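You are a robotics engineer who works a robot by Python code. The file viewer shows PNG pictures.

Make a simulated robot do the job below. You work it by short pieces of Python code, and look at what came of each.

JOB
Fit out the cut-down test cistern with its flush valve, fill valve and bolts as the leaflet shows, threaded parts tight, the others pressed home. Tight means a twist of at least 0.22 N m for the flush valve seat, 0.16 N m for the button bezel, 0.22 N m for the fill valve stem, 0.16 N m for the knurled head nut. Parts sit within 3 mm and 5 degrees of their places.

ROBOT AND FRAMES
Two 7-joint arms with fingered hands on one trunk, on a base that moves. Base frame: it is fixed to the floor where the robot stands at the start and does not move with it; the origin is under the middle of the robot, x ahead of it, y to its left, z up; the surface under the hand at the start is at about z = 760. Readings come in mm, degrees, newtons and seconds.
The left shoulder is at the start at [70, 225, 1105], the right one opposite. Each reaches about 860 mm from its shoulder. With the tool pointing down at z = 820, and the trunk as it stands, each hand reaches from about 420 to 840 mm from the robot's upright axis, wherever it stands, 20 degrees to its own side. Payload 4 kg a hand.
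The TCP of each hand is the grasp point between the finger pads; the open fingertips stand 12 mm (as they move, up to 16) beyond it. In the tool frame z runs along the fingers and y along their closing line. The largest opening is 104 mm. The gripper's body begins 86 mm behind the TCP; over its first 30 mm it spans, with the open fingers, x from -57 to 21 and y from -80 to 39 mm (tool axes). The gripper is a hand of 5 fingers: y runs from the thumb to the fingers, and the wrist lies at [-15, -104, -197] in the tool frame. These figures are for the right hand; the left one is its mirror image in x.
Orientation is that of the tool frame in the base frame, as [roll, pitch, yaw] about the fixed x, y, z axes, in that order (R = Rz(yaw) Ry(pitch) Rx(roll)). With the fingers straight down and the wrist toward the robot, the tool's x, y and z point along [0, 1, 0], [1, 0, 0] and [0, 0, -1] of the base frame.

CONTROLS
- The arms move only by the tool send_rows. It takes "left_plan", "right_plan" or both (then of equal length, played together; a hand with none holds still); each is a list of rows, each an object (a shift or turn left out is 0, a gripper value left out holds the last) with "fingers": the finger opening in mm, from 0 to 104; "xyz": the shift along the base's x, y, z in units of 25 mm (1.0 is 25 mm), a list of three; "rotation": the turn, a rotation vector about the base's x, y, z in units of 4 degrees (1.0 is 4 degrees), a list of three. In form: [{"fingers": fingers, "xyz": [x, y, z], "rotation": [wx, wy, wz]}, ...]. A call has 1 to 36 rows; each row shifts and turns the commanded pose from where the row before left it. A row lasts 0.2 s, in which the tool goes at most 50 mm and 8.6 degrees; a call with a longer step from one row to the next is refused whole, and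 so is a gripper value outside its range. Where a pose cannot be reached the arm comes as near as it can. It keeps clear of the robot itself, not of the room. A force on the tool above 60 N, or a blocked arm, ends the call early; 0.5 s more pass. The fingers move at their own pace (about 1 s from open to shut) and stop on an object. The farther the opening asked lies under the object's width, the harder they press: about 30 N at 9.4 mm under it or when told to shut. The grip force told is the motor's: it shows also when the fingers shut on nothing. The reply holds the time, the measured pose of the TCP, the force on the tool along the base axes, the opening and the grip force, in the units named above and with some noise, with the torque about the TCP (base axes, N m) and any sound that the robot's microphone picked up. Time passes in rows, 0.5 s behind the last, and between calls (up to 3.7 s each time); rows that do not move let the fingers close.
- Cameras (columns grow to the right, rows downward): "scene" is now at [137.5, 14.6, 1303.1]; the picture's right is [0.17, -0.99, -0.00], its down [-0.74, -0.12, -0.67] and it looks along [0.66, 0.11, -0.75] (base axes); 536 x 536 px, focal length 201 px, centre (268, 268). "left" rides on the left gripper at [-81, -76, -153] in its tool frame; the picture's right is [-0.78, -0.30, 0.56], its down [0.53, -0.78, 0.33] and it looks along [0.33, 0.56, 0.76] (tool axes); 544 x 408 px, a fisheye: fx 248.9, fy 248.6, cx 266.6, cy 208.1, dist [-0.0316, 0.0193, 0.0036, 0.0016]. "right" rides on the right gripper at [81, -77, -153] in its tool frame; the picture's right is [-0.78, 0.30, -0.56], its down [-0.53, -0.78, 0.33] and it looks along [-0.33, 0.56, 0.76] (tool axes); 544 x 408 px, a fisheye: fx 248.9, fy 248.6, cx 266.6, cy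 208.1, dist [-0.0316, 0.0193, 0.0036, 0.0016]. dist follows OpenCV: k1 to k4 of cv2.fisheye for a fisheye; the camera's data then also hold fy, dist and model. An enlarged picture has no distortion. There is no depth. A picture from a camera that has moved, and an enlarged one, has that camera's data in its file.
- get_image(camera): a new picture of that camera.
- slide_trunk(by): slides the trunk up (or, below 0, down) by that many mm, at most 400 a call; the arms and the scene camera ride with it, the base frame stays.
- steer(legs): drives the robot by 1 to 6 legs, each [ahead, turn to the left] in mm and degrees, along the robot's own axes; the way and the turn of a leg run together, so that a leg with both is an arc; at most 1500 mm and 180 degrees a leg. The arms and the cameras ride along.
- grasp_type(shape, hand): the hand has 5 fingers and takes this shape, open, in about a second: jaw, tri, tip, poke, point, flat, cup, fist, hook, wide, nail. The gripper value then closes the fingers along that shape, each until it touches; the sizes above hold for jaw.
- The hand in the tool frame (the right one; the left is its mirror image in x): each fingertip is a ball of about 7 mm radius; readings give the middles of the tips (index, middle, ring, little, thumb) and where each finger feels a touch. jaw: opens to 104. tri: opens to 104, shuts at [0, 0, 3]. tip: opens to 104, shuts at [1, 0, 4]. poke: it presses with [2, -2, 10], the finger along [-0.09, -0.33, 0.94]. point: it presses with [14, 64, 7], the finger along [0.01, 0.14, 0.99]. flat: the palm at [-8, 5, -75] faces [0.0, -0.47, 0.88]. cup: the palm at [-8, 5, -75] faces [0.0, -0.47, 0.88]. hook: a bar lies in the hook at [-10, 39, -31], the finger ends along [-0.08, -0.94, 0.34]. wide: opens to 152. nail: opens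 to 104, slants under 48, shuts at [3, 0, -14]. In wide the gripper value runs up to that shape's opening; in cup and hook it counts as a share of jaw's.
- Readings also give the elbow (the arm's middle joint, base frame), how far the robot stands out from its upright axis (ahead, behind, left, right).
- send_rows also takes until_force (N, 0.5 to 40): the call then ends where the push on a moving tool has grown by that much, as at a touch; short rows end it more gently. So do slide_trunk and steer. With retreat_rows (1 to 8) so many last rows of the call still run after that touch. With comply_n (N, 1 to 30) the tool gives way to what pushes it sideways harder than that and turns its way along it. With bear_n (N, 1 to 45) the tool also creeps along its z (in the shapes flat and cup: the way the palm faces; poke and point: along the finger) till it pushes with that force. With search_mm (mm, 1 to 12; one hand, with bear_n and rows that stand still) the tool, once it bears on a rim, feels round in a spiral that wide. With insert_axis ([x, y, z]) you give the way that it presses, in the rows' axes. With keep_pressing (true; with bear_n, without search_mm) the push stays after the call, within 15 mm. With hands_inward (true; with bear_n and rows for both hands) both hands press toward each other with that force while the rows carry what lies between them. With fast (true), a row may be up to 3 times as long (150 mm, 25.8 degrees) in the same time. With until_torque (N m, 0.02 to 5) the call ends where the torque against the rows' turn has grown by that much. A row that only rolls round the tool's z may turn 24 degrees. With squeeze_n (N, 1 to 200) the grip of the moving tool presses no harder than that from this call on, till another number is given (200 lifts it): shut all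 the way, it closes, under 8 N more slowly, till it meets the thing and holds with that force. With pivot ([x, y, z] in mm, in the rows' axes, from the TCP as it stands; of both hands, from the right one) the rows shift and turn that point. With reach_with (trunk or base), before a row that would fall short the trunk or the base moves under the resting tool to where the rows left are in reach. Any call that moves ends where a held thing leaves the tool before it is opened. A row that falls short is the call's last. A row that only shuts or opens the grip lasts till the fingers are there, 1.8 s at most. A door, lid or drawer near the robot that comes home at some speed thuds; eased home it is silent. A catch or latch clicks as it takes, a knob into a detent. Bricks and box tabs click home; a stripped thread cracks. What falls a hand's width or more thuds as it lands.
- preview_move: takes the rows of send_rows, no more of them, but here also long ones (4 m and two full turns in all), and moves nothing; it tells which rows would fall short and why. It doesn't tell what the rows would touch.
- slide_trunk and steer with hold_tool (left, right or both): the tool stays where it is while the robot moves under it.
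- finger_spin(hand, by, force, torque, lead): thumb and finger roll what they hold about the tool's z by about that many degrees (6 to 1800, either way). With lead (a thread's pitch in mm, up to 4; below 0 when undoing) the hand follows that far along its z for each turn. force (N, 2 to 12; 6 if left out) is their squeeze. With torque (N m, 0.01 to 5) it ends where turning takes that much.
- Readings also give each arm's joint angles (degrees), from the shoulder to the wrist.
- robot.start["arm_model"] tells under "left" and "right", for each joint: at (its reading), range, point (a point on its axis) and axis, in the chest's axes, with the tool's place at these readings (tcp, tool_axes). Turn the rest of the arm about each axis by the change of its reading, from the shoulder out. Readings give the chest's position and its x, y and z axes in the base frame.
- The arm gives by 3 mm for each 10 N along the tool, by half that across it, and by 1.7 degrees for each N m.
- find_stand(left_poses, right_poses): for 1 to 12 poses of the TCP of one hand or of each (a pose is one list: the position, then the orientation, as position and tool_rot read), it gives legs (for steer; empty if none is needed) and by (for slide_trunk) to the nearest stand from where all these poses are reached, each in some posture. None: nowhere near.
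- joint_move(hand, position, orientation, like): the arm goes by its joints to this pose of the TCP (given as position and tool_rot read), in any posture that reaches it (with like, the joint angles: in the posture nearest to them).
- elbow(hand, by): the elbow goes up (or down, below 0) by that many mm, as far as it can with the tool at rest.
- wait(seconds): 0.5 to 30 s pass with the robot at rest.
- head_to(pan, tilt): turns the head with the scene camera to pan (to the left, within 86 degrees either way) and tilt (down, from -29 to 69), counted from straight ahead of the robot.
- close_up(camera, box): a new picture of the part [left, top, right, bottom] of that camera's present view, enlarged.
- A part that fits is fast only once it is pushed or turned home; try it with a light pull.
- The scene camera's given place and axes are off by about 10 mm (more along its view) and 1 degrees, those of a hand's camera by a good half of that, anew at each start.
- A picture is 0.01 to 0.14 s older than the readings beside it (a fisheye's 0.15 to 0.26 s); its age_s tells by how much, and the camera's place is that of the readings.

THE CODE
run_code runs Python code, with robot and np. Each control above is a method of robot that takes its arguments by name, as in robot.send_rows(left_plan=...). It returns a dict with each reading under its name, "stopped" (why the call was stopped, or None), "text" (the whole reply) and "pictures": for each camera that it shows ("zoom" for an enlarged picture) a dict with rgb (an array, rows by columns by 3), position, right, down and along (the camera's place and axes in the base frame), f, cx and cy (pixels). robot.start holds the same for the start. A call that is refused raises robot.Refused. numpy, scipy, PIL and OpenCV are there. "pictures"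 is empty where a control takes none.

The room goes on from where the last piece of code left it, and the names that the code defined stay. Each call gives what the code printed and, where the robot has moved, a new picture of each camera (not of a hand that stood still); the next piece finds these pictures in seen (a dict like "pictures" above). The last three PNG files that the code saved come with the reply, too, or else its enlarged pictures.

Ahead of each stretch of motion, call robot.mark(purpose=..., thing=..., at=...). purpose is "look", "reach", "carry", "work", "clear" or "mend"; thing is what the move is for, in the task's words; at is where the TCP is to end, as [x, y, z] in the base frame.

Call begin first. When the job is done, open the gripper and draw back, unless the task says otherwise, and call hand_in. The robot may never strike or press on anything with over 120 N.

Request:
begin()

```text
The code runs in /workdir/runs/start0.
time: 0.0
left_position: [608.8, 174.7, 999.5]
left_tool_rot: [179.9, 0.0, 90.0]
left_contact_force: [0.1, 0.5, -0.2]
left_torque: [0.04, -0.03, -0.02]
left_opening: 103.9
left_finger_force: 0.0
left_shape: jaw
left_fingertips: [[-5.7, 58.2, 3.4], [11.0, 58.7, 4.0], [27.9, 60.5, -0.6], [43.2, 57.3, -19.9], [-0.2, -59.4, 2.5]]
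left_joint angles: [56.1, 9.7, -15.2, 99.6, 15.3, -115.1, 18.2]
left_elbow: [350.5, 275.5, 941.6]
right_position: [441.3, -335.2, 1108.3]
right_tool_rot: [-180.0, -0.2, 90.0]
right_contact_force: [0.2, -1.0, -0.3]
right_torque: [0.01, -0.01, 0.03]
right_opening: 103.8
right_finger_force: 0.0
right_shape: jaw
right_fingertips: [[6.2, 58.2, 2.6], [-11.6, 58.8, 3.7], [-28.0, 59.1, -0.4], [-42.9, 56.4, -19.3], [-0.1, -59.2, 2.3]]
right_joint angles: [4.3, 117.5, 19.9, 119.6, 103.5, -65.6, 39.1]
right_elbow: [79.7, -515.6, 1262.2]
trunk travel left (down, up): [-600.0, 340.0]
robot x, y, heading: [-2.3, 0.7, 0.4]
stands out: [684.0, 270.0, 338.0, 595.0]
chest position: [0.5, 0.4, 1104.8]
chest axes: [[1.0, 0.0, -0.0002], [0.0, 1.0, 0.0001], [0.0002, -0.0001, 1.0]]
head pan, tilt: [9.5, 48.3]
at 0 s; pictures: scene, right, left
```

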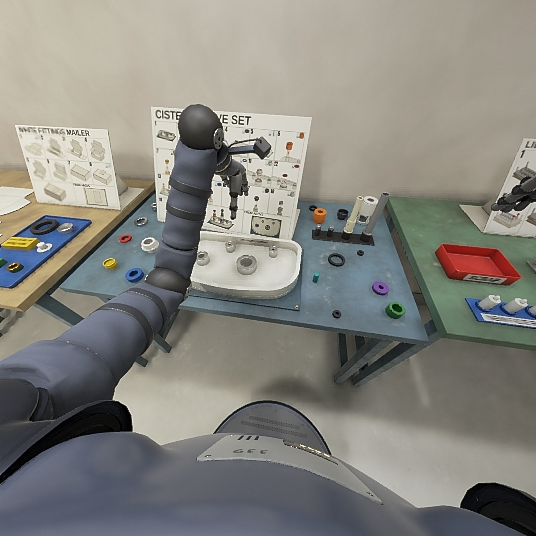

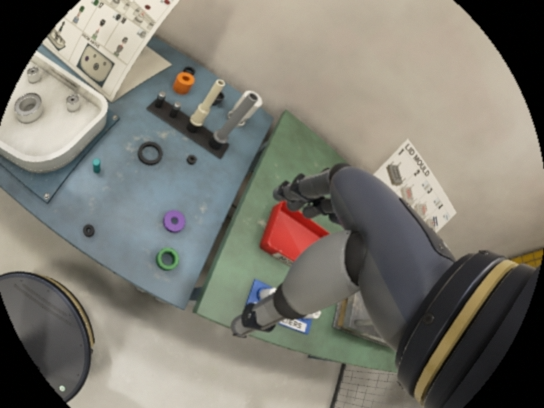

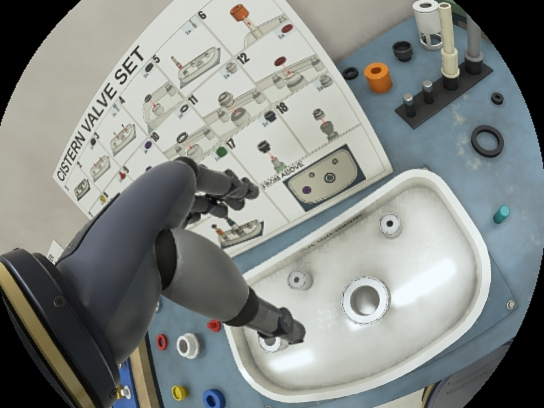

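```python
from PIL import Image
import json
def save(p,name):
    Image.fromarray(np.asarray(p['rgb']).astype('uint8')).save(name)
print(robot.start.keys())
print(robot.start['arm_model'])
r=robot.close_up(camera='scene',box=[145,95,325,275]); save(r['pictures']['zoom'],'a.png')
print({k:v for k,v in r['pictures']['zoom'].items() if k!='rgb'}, r['pictures']['zoom']['rgb'].shape)
r=robot.close_up(camera='left',box=[150,0,400,250]); save(r['pictures']['zoom'],'b.png')
print({k:v for k,v in r['pictures']['zoom'].items() if k!='rgb'}, r['pictures']['zoom']['rgb'].shape)
r=robot.close_up(camera='left',box=[40,60,240,260]); save(r['pictures']['zoom'],'c.png')
```

```text
dict_keys(['stopped', 'text', 'time', 'left_position', 'left_tool_rot', 'left_contact_force', 'left_torque', 'left_opening', 'left_finger_force', 'left_shape', 'left_fingertips', 'left_joint angles', 'left_elbow', 'right_position', 'right_tool_rot', 'right_contact_force', 'right_torque', 'right_opening', 'right_finger_force', 'right_shape', 'right_fingertips', 'right_joint angles', 'right_elbow', 'trunk travel left (down, up)', 'robot x, y, heading', 'stands out', 'chest position', 'chest axes', 'head pan, tilt', 'pictures', 'arm_model'])
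{'left': {'at': [56.07, 9.69, -15.22, 99.57, 15.32, -115.12, 18.23], 'range': [[-66.0, 170.0], [-23.0, 147.0], [-147.0, 147.0], [2.0, 144.0], [-164.0, 164.0], [-115.0, 115.0], [-172.0, 172.0]], 'point': [[69.8, 155.1, 0.1], [69.8, 225.1, 0.1], [150.8, 241.8, -54.4], [351.2, 275.4, -166.0], [412.1, 249.8, -89.3], [503.0, 190.1, 91.3], [536.1, 190.1, 47.4]], 'axis': [[0.0, -1.0, 0.0001], [0.5581, 0.0001, 0.8298], [-0.818, -0.1682, 0.5501], [-0.0118, -0.9512, -0.3084], [-0.4312, 0.2831, -0.8567], [-0.2498, -0.9498, -0.1882], [-0.6019, 0.0001, 0.7986]], 'slides': [False, False, False, False, False, False, False], 'tcp': [607.4, 175.1, -105.9], 'tool_axes': [[0.0, 1.0, -0.0001], [1.0, 0.0, 0.0001], [0.0001, -0.0001, -1.0]]}, 'right': {'at': [4.26, 117.52, 19.91, 119.56, 103.5, -65.6, 39.09], 'range': [[-66.0, 170.0], [-23.0, 147.0], [-147.0, 147.0], [2.0, 144.0], [-164.0, 164.0], [-115.0, 115.0], [-172.0, 172.0]], 'point': [[69.8, -154.9, 0.1], [69.8, -224.9, 0.1], [66.4, -312.7, 45.7], [76.8, -514.4, 159.6], [165.8, -471.3, 180.8], [337.2, -350.2, 200.9], [370.3, -350.2, 157.0]], 'axis': [[0.0, -1.0, 0.0001], [-0.9972, 0.0, -0.0745], [-0.0344, -0.8868, 0.4609], [-0.4017, 0.4346, 0.8061], [0.813, 0.5743, 0.0955], [0.5036, -0.776, 0.3797], [0.6019, 0.0, -0.7986]], 'slides': [False, False, False, False, False, False, False], 'tcp': [441.7, -335.2, 3.7], 'tool_axes': [[-0.0001, 1.0, -0.0001], [1.0, 0.0001, 0.0001], [0.0001, -0.0001, -1.0]]}}
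{'position': array([ 137.5,   14.6, 1303.1]), 'right': array([ 1.657e-01, -9.862e-01, -1.000e-04]), 'down': array([-0.7363, -0.1236, -0.6652]), 'along': array([ 0.656 ,  0.1103, -0.7466]), 'f': 597.3, 'cx': 366.3, 'cy': 515.2, 'age_s': 0.024} (536, 536, 3)
{'position': array([ 531.3,   92.8, 1152. ]), 'right': array([-0.2952, -0.7762, -0.5571]), 'down': array([-0.7779,  0.5337, -0.3316]), 'along': array([ 0.5547,  0.3356, -0.7614]), 'f': 350.8, 'cx': 248.5, 'cy': 469.0, 'age_s': 0.209} (544, 544, 3)
at 0 s; pictures: a.png, b.png, c.png
```

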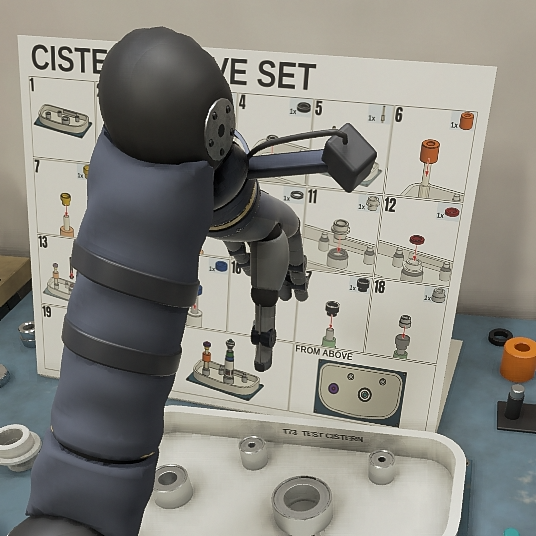

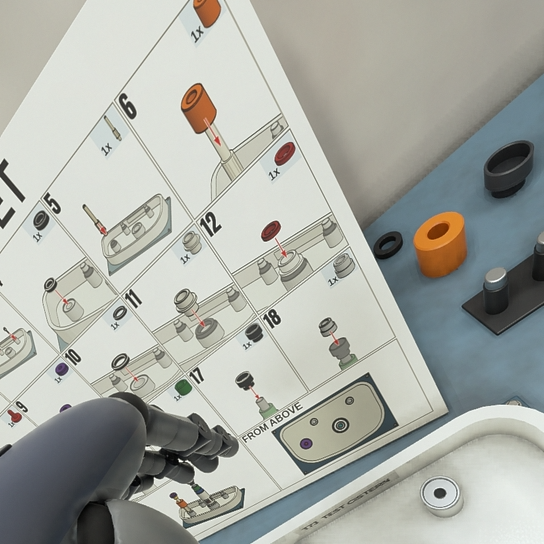

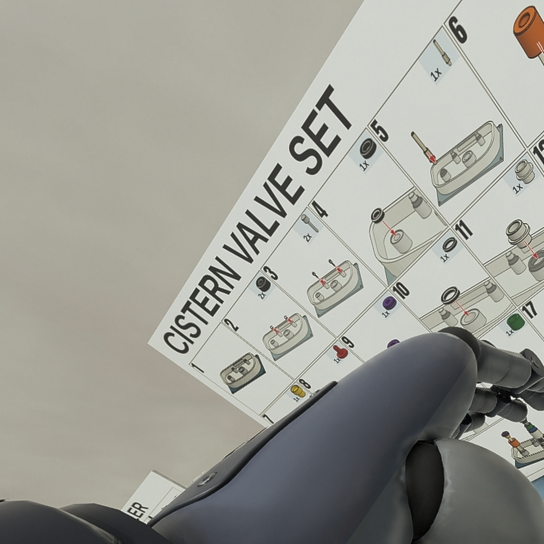

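```python
def zoom(cam,box,name=None):
    r=robot.close_up(camera=cam,box=[int(b) for b in box]); p=r['pictures']['zoom']
    if name: save(p,name)
    return p
def sheet(ps,name,cols=2):
    ims=[Image.fromarray(np.asarray(p['rgb']).astype('uint8')) if isinstance(p,dict) else p for p in ps]
    w=max(i.width for i in ims);h=max(i.height for i in ims)
    rows=(len(ims)+cols-1)//cols
    S=Image.new('RGB',(w*cols,h*rows))
    for k,i in enumerate(ims): S.paste(i,((k%cols)*w,(k//cols)*h))
    S.save(name)
sheet([zoom('scene',b) for b in ([300,180,400,280],[310,240,420,350],[85,200,185,300],[185,220,305,340])],'a.png')
sheet([zoom('left',b) for b in ([55,120,145,210],[110,50,200,140],[170,0,260,90],[220,0,310,90])],'b.png')
sheet([zoom('left',b) for b in ([170,70,260,160],[240,60,330,150],[270,120,370,220],[190,180,280,270])],'c.png')
```

```text
at 0 s; pictures: a.png, b.png, c.png
```

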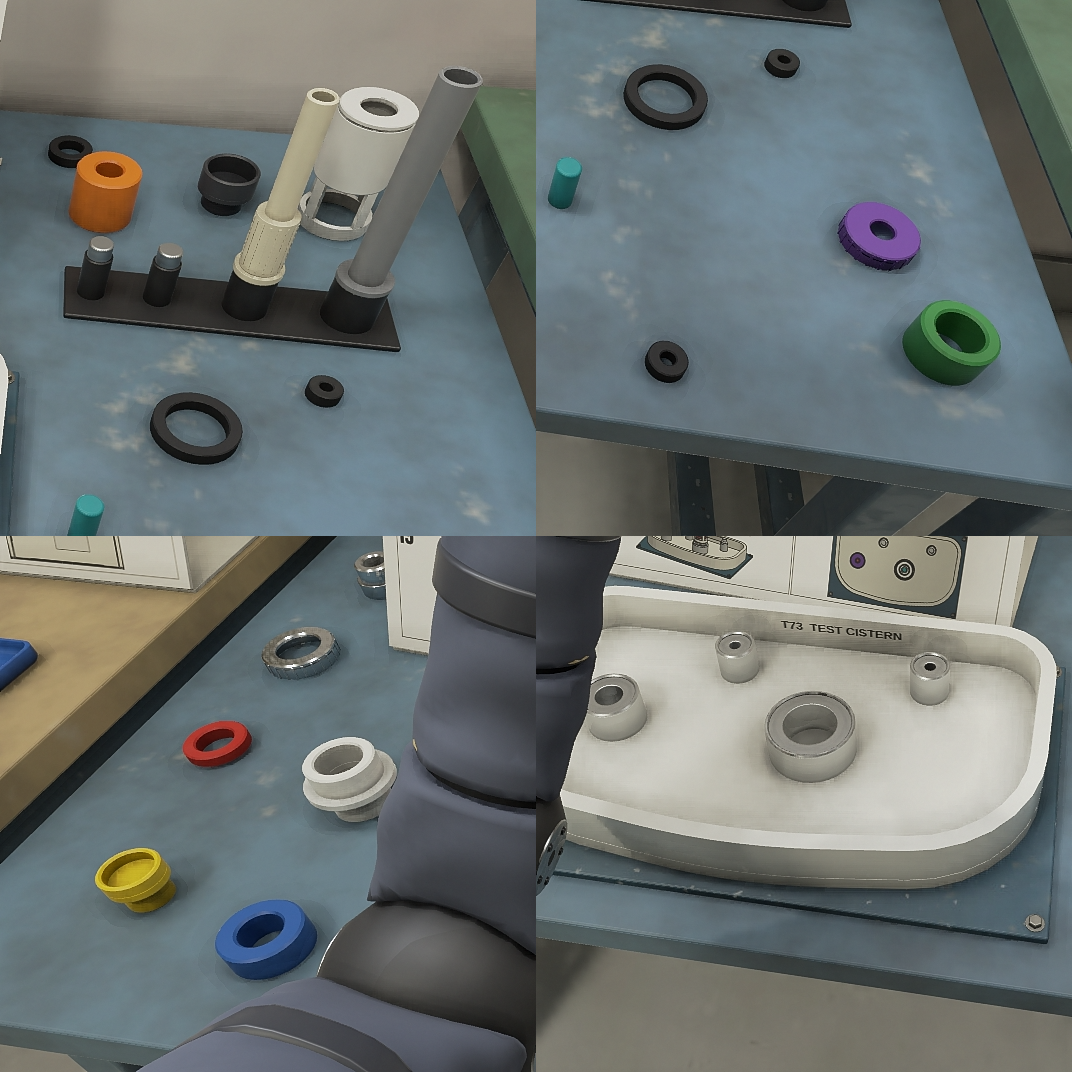

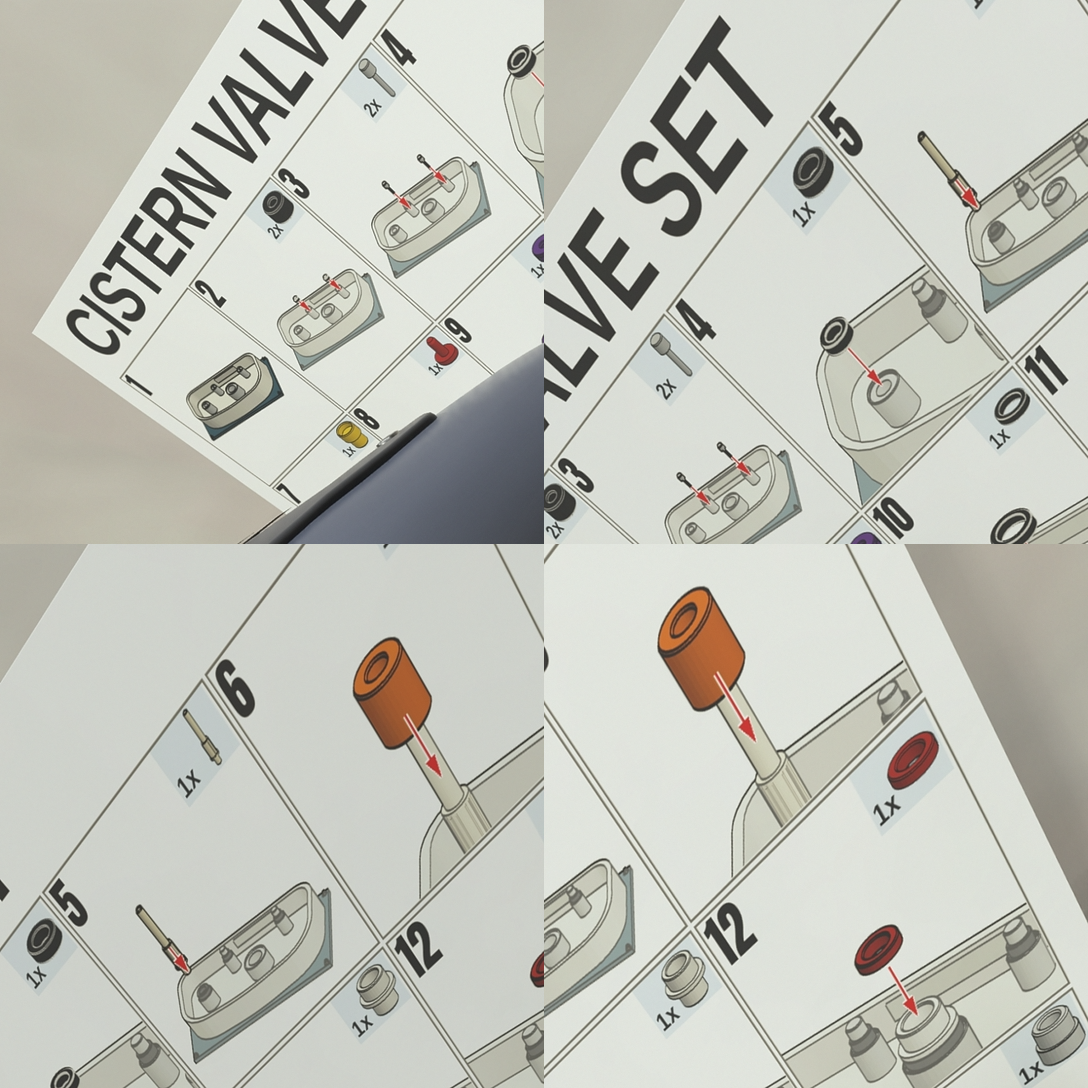

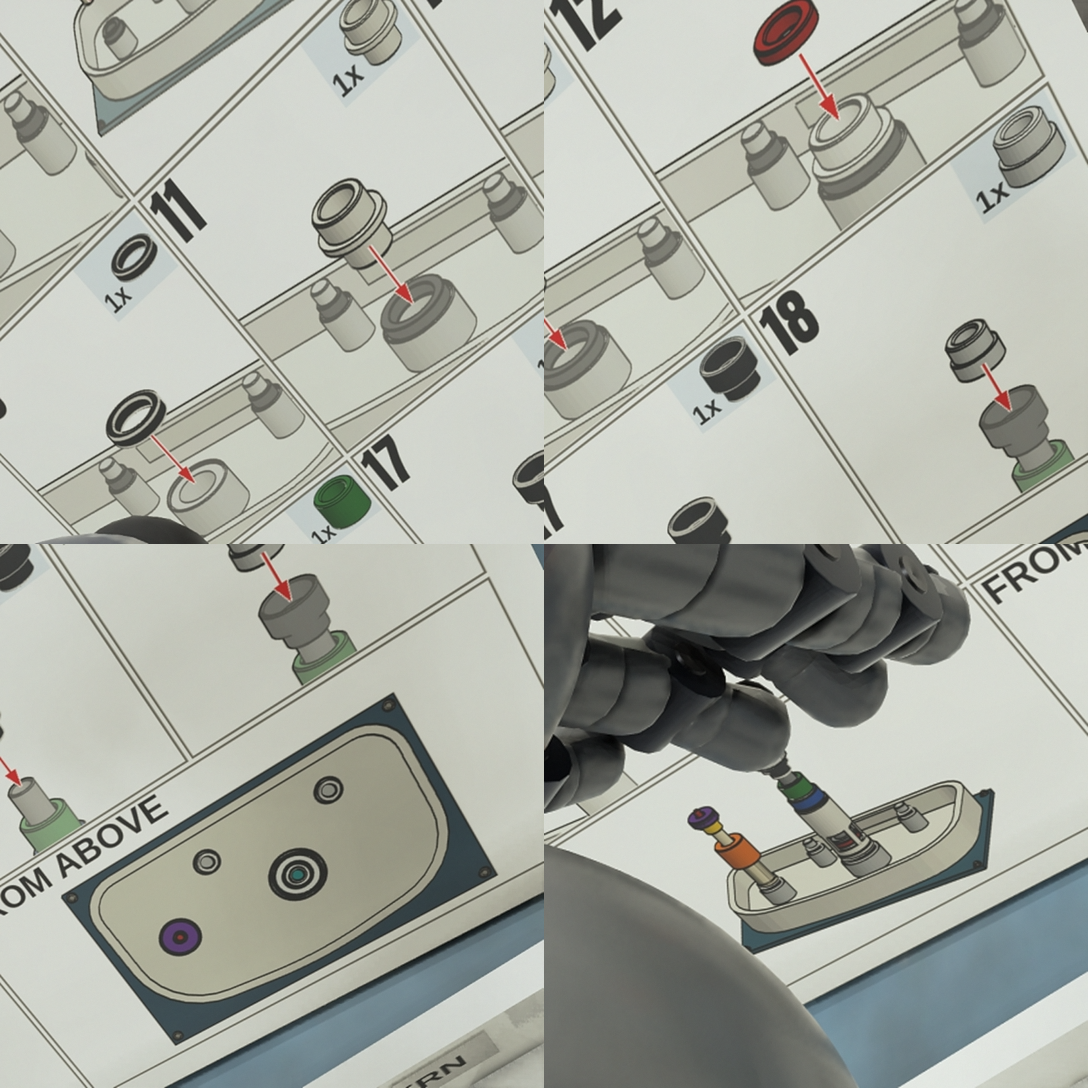

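```python
sheet([zoom('right',b) for b in ([140,55,270,185],[70,135,200,275],[0,40,130,170],[35,0,165,100])],'a.png')
sheet([zoom('left',b) for b in ([335,0,500,140],[130,300,240,408],[235,200,420,360],[440,70,544,230])],'b.png')
sheet([zoom('scene',b) for b in ([148,100,238,190],[148,160,238,250],[225,110,315,200],[225,160,315,250])],'c.png')
```

```text
at 0 s; pictures: a.png, b.png, c.png
```

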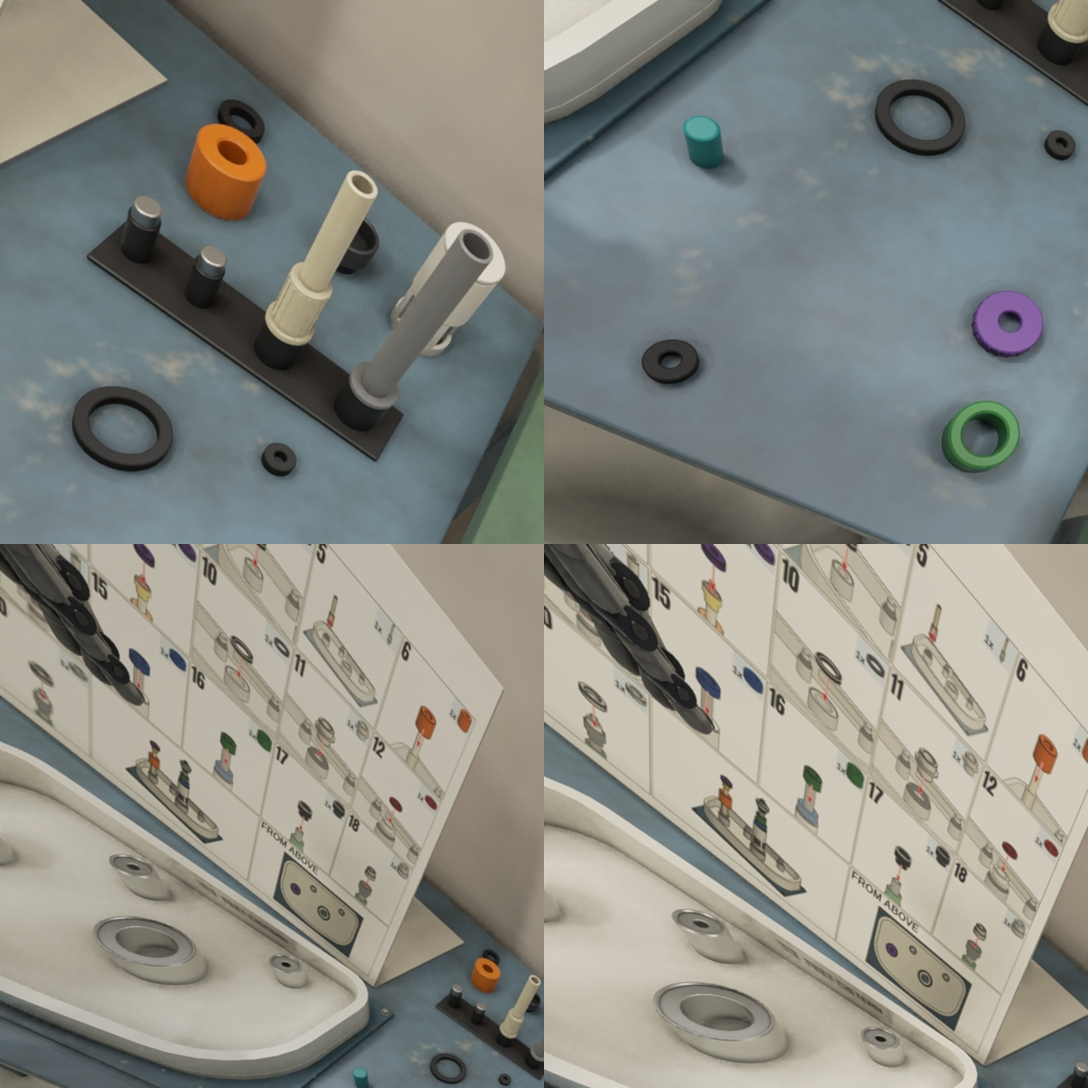

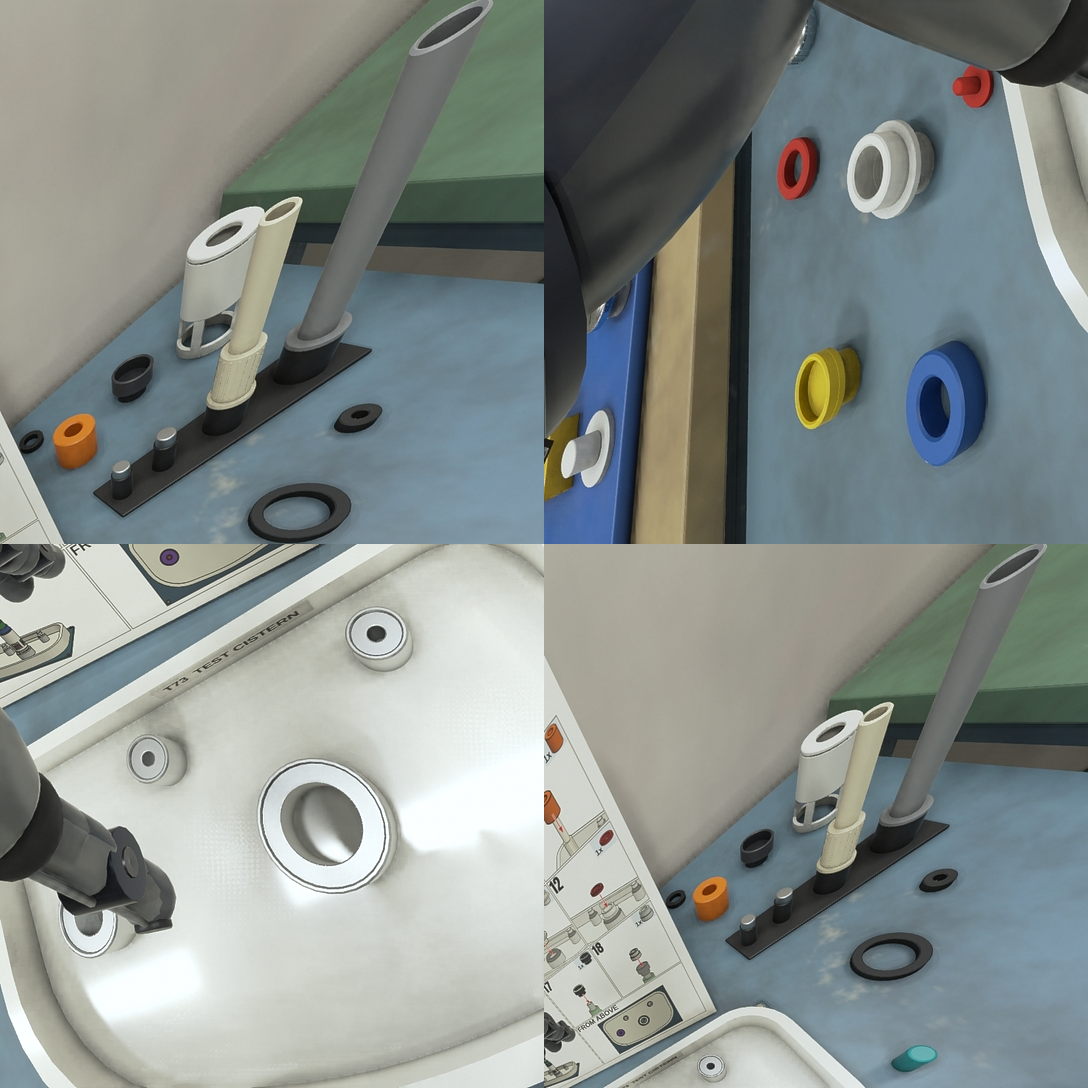

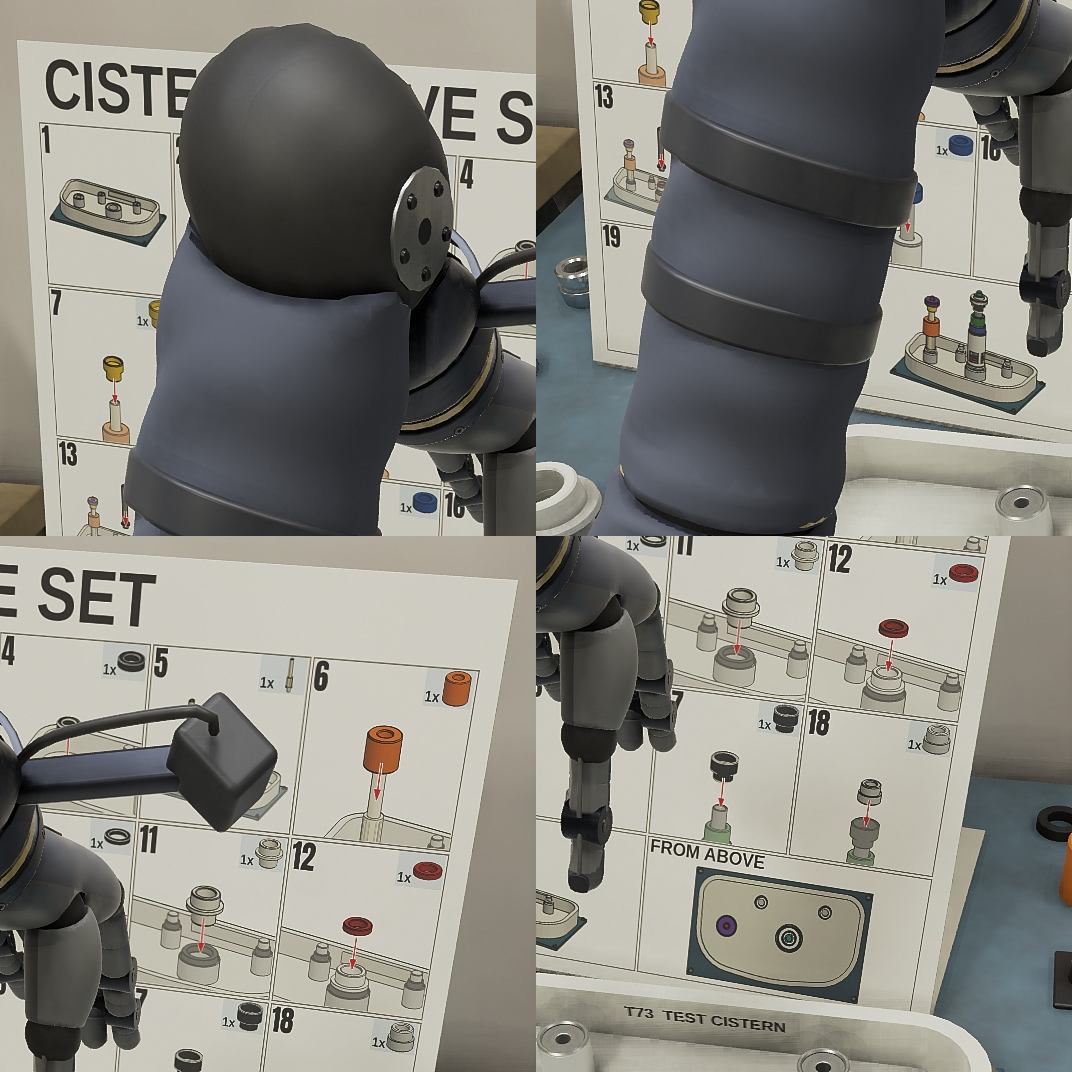

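```python
import cv2
from scipy.spatial.transform import Rotation as Rot
from scipy.optimize import least_squares
np.set_printoptions(precision=2,suppress=True,linewidth=150)
def ray(p,u,v):
    if 'dist' in p and p.get('dist') is not None:
        K=np.array([[p['f'],0,p['cx']],[0,p.get('fy',p['f']),p['cy']],[0,0,1.]])
        x,y=cv2.fisheye.undistortPoints(np.array([[[u,v]]],float),K,np.array(p['dist'],float))[0,0]
    else:
        x=(u-p['cx'])/p['f'];y=(v-p['cy'])/p['f']
    d=np.array(p['right'])*x+np.array(p['down'])*y+np.array(p['along'])
    return np.array(p['position'],float),d/np.linalg.norm(d)
def proj(p,X):
    X=np.atleast_2d(X)-np.array(p['position'])
    x=X@np.array(p['right']);y=X@np.array(p['down']);z=X@np.array(p['along'])
    if 'dist' in p and p.get('dist') is not None:
        r=np.hypot(x,y);th=np.arctan2(r,z);k=p['dist']
        td=th*(1+k[0]*th**2+k[1]*th**4+k[2]*th**6+k[3]*th**8)
        return np.stack([p['cx']+p['f']*td*x/r,p['cy']+p.get('fy',p['f'])*td*y/r],1)
    return np.stack([p['cx']+p['f']*x/z,p['cy']+p['f']*y/z],1)
def onz(p,u,v,z):
    o,d=ray(p,u,v);return o+d*(z-o[2])/d[2]
def tri(*obs):
    A=np.zeros((3,3));b=np.zeros(3);R=[ray(*o) for o in obs]
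    for o,d in R:
        M=np.eye(3)-np.outer(d,d);A+=M;b+=M@o
    X=np.linalg.solve(A,b)
    return X,[round(float(np.linalg.norm(np.cross(X-o,d))),1) for o,d in R]
S0=robot.start['pictures']
print({k:{a:b for a,b in v.items() if a!='rgb'} for k,v in S0.items()})
s,l,rr=S0['scene'],S0['left'],S0['right']
for n,a,b,c in [('boltboss R',(273.5,247.5),(389,223),(73,100)),('centre boss',(246.5,261),(365,300),(28,104)),('biggasket',(336,260),(487,141),(150,152)),('washerA',(360,252),(497,98),(191.5,160)),('teal',(316,274.5),(504,212),(96,163)),('greytop',(385.5,194.5),None,(252,98)),('orange',(320,211),(377,70),(185,78))]:
    obs=[(p,*q) for p,q in ((s,a),(l,b),(rr,c)) if q]
    print(n,tri(*obs))
for n,q in dict(washerB=(337,314),purple=(380,288),green=(395,311),ring4=(313,208),cup=(342,215),cage=(363,221),yellow=(110,265),blue=(135,276),red=(125,239),white=(150,247),bezel=(141,222),chrome=(154,208),leafR=(291,243),leafL=(158,223),tabFR=(424,342),tabFL=(60,290),tabBR=(388,205)).items():
    print(n,onz(s,*q,762))
```

```text
{'scene': {'position': array([ 137.5,   14.6, 1303.1]), 'right': array([ 0.17, -0.99, -0.  ]), 'down': array([-0.74, -0.12, -0.67]), 'along': array([ 0.66,  0.11, -0.75]), 'f': 200.6, 'cx': 268.0, 'cy': 268.0, 'age_s': 0.024}, 'right': {'position': array([ 364.7, -254. , 1261. ]), 'right': array([ 0.3 , -0.78,  0.56]), 'down': array([-0.78, -0.54, -0.33]), 'along': array([ 0.56, -0.33, -0.76]), 'f': 248.9, 'cx': 266.6, 'cy': 208.1, 'fy': 248.6, 'dist': array([-0.03,  0.02,  0.  ,  0.  ]), 'model': 'fisheye', 'age_s': 0.193}, 'left': {'position': array([ 531.3,   92.8, 1152. ]), 'right': array([-0.3 , -0.78, -0.56]), 'down': array([-0.78,  0.53, -0.33]), 'along': array([ 0.55,  0.34, -0.76]), 'f': 248.9, 'cx': 266.6, 'cy': 208.1, 'fy': 248.6, 'dist': array([-0.03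,  0.02,  0.  ,  0.  ]), 'model': 'fisheye', 'age_s': 0.209}}
boltboss R (array([638.11,  75.9 , 825.05]), [13.0, 3.7, 11.9])
centre boss (array([562.97, 152.47, 825.27]), [11.1, 2.9, 10.4])
biggasket (array([ 663.97, -147.5 ,  783.35]), [8.0, 1.8, 6.7])
washerA (array([ 712.75, -236.09,  786.16]), [11.2, 1.3, 10.4])
teal (array([557.89, -74.34, 810.18]), [10.4, 2.0, 9.2])
greytop (array([ 795.58, -263.29,  969.44]), [10.1, 10.1])
orange (array([893.94, -83.46, 826.11]), [12.0, 2.2, 10.0])
washerB [ 464.96 -140.22  762.  ]
purple [ 586.84 -286.67  762.  ]
green [ 504.46 -314.32  762.  ]
ring4 [1039.96  -58.48  762.  ]
cup [1001.6  -194.72  762.  ]
cage [ 968.2  -285.61  762.  ]
yellow [531.62 667.61 762.  ]
blue [499.21 546.02 762.  ]
red [673.57 706.15 762.  ]
white [645.59 576.85 762.  ]
bezel [793.32 709.66 762.  ]
chrome [910.31 713.95 762.  ]
leafR [762.61  24.9  762.  ]
leafL [799.07 629.52 762.  ]
tabFR [ 417.44 -368.42  762.  ]
tabFL [403.9  753.71 762.  ]
tabBR [1130.01 -428.98  762.  ]
at 0 s; pictures: none, as the robot has not moved
```

```python
from PIL import ImageDraw
import pickle
DB={}   # name -> picture
def full(cam):
    p=robot.get_image(camera=cam)['pictures'][cam]; p['cam']=cam; return p
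def snap(cam,X,key=None,half=30,fp=None,minw=30):
    fp=fp or full(cam)
    X=np.array(X,float)
    pts=proj(fp,[X+np.array(d)*half for d in ([1,0,0],[-1,0,0],[0,1,0],[0,-1,0],[0,0,1],[0,0,-1])])
    c=proj(fp,X)[0]; w=max(minw,np.abs(pts-c).max())
    H,W=fp['rgb'].shape[:2]
    b=[max(0,c[0]-w),max(0,c[1]-w),min(W,c[0]+w),min(H,c[1]+w)]
    p=zoom(cam,b); p['cam']=cam
    if key: DB[key]=p
    return p
F={c:full(c) for c in ('scene','left','right')}
for c in F: DB['t0_full_'+c]=F[c]; print(c,F[c]['position'],F[c]['along'])
G=dict(bR=[638,76,825],bC=[563,152,825],bL=[645,232,825],bF=[565,305,825],gask=[664,-147,783],wA=[713,-236,783],wB=[460,-136,783],teal=[558,-74,805],green=[495,-300,795],purple=[572,-275,788])
for cam,names in (('left',['bR','bC','bL','bF','gask','wA']),('right',['bR','bC','gask','wA','wB','teal','green','purple']),('scene',['bR','bC','bL','bF','gask','wA','wB','teal','green','purple'])):
    ps=[snap(cam,G[n],'t0_%s_%s'%(cam,n),half=45,fp=F[cam],minw=22) for n in names]
    print(cam,[(round(p['f']),p['rgb'].shape[:2]) for p in ps])
    sheet(ps,{'left':'a','right':'b','scene':'c'}[cam]+'.png',cols=3 if cam=='left' else 4)
```

```text
scene [ 137.5   14.6 1303.1] [ 0.66  0.11 -0.75]
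left [ 531.3   92.8 1152. ] [ 0.55  0.34 -0.76]
right [ 364.7 -254.  1261. ] [ 0.56 -0.33 -0.76]
left [(1780, (544, 544)), (1562, (544, 544)), (2029, (544, 544)), (1840, (544, 544)), (996, (544, 544)), (332, (544, 544))]
right [(1042, (544, 544)), (335, (544, 544)), (2029, (544, 544)), (2029, (544, 544)), (1662, (544, 544)), (1562, (544, 544)), (2029, (544, 544)), (2029, (544, 544))]
scene [(2443, (536, 536)), (2443, (536, 536)), (2443, (536, 536)), (2443, (536, 536)), (2443, (536, 536)), (2443, (536, 536)), (2443, (536, 536)), (2443, (536, 536)), (2443, (536, 536)), (2443, (536, 536))]
at 0 s; pictures: a.png
```

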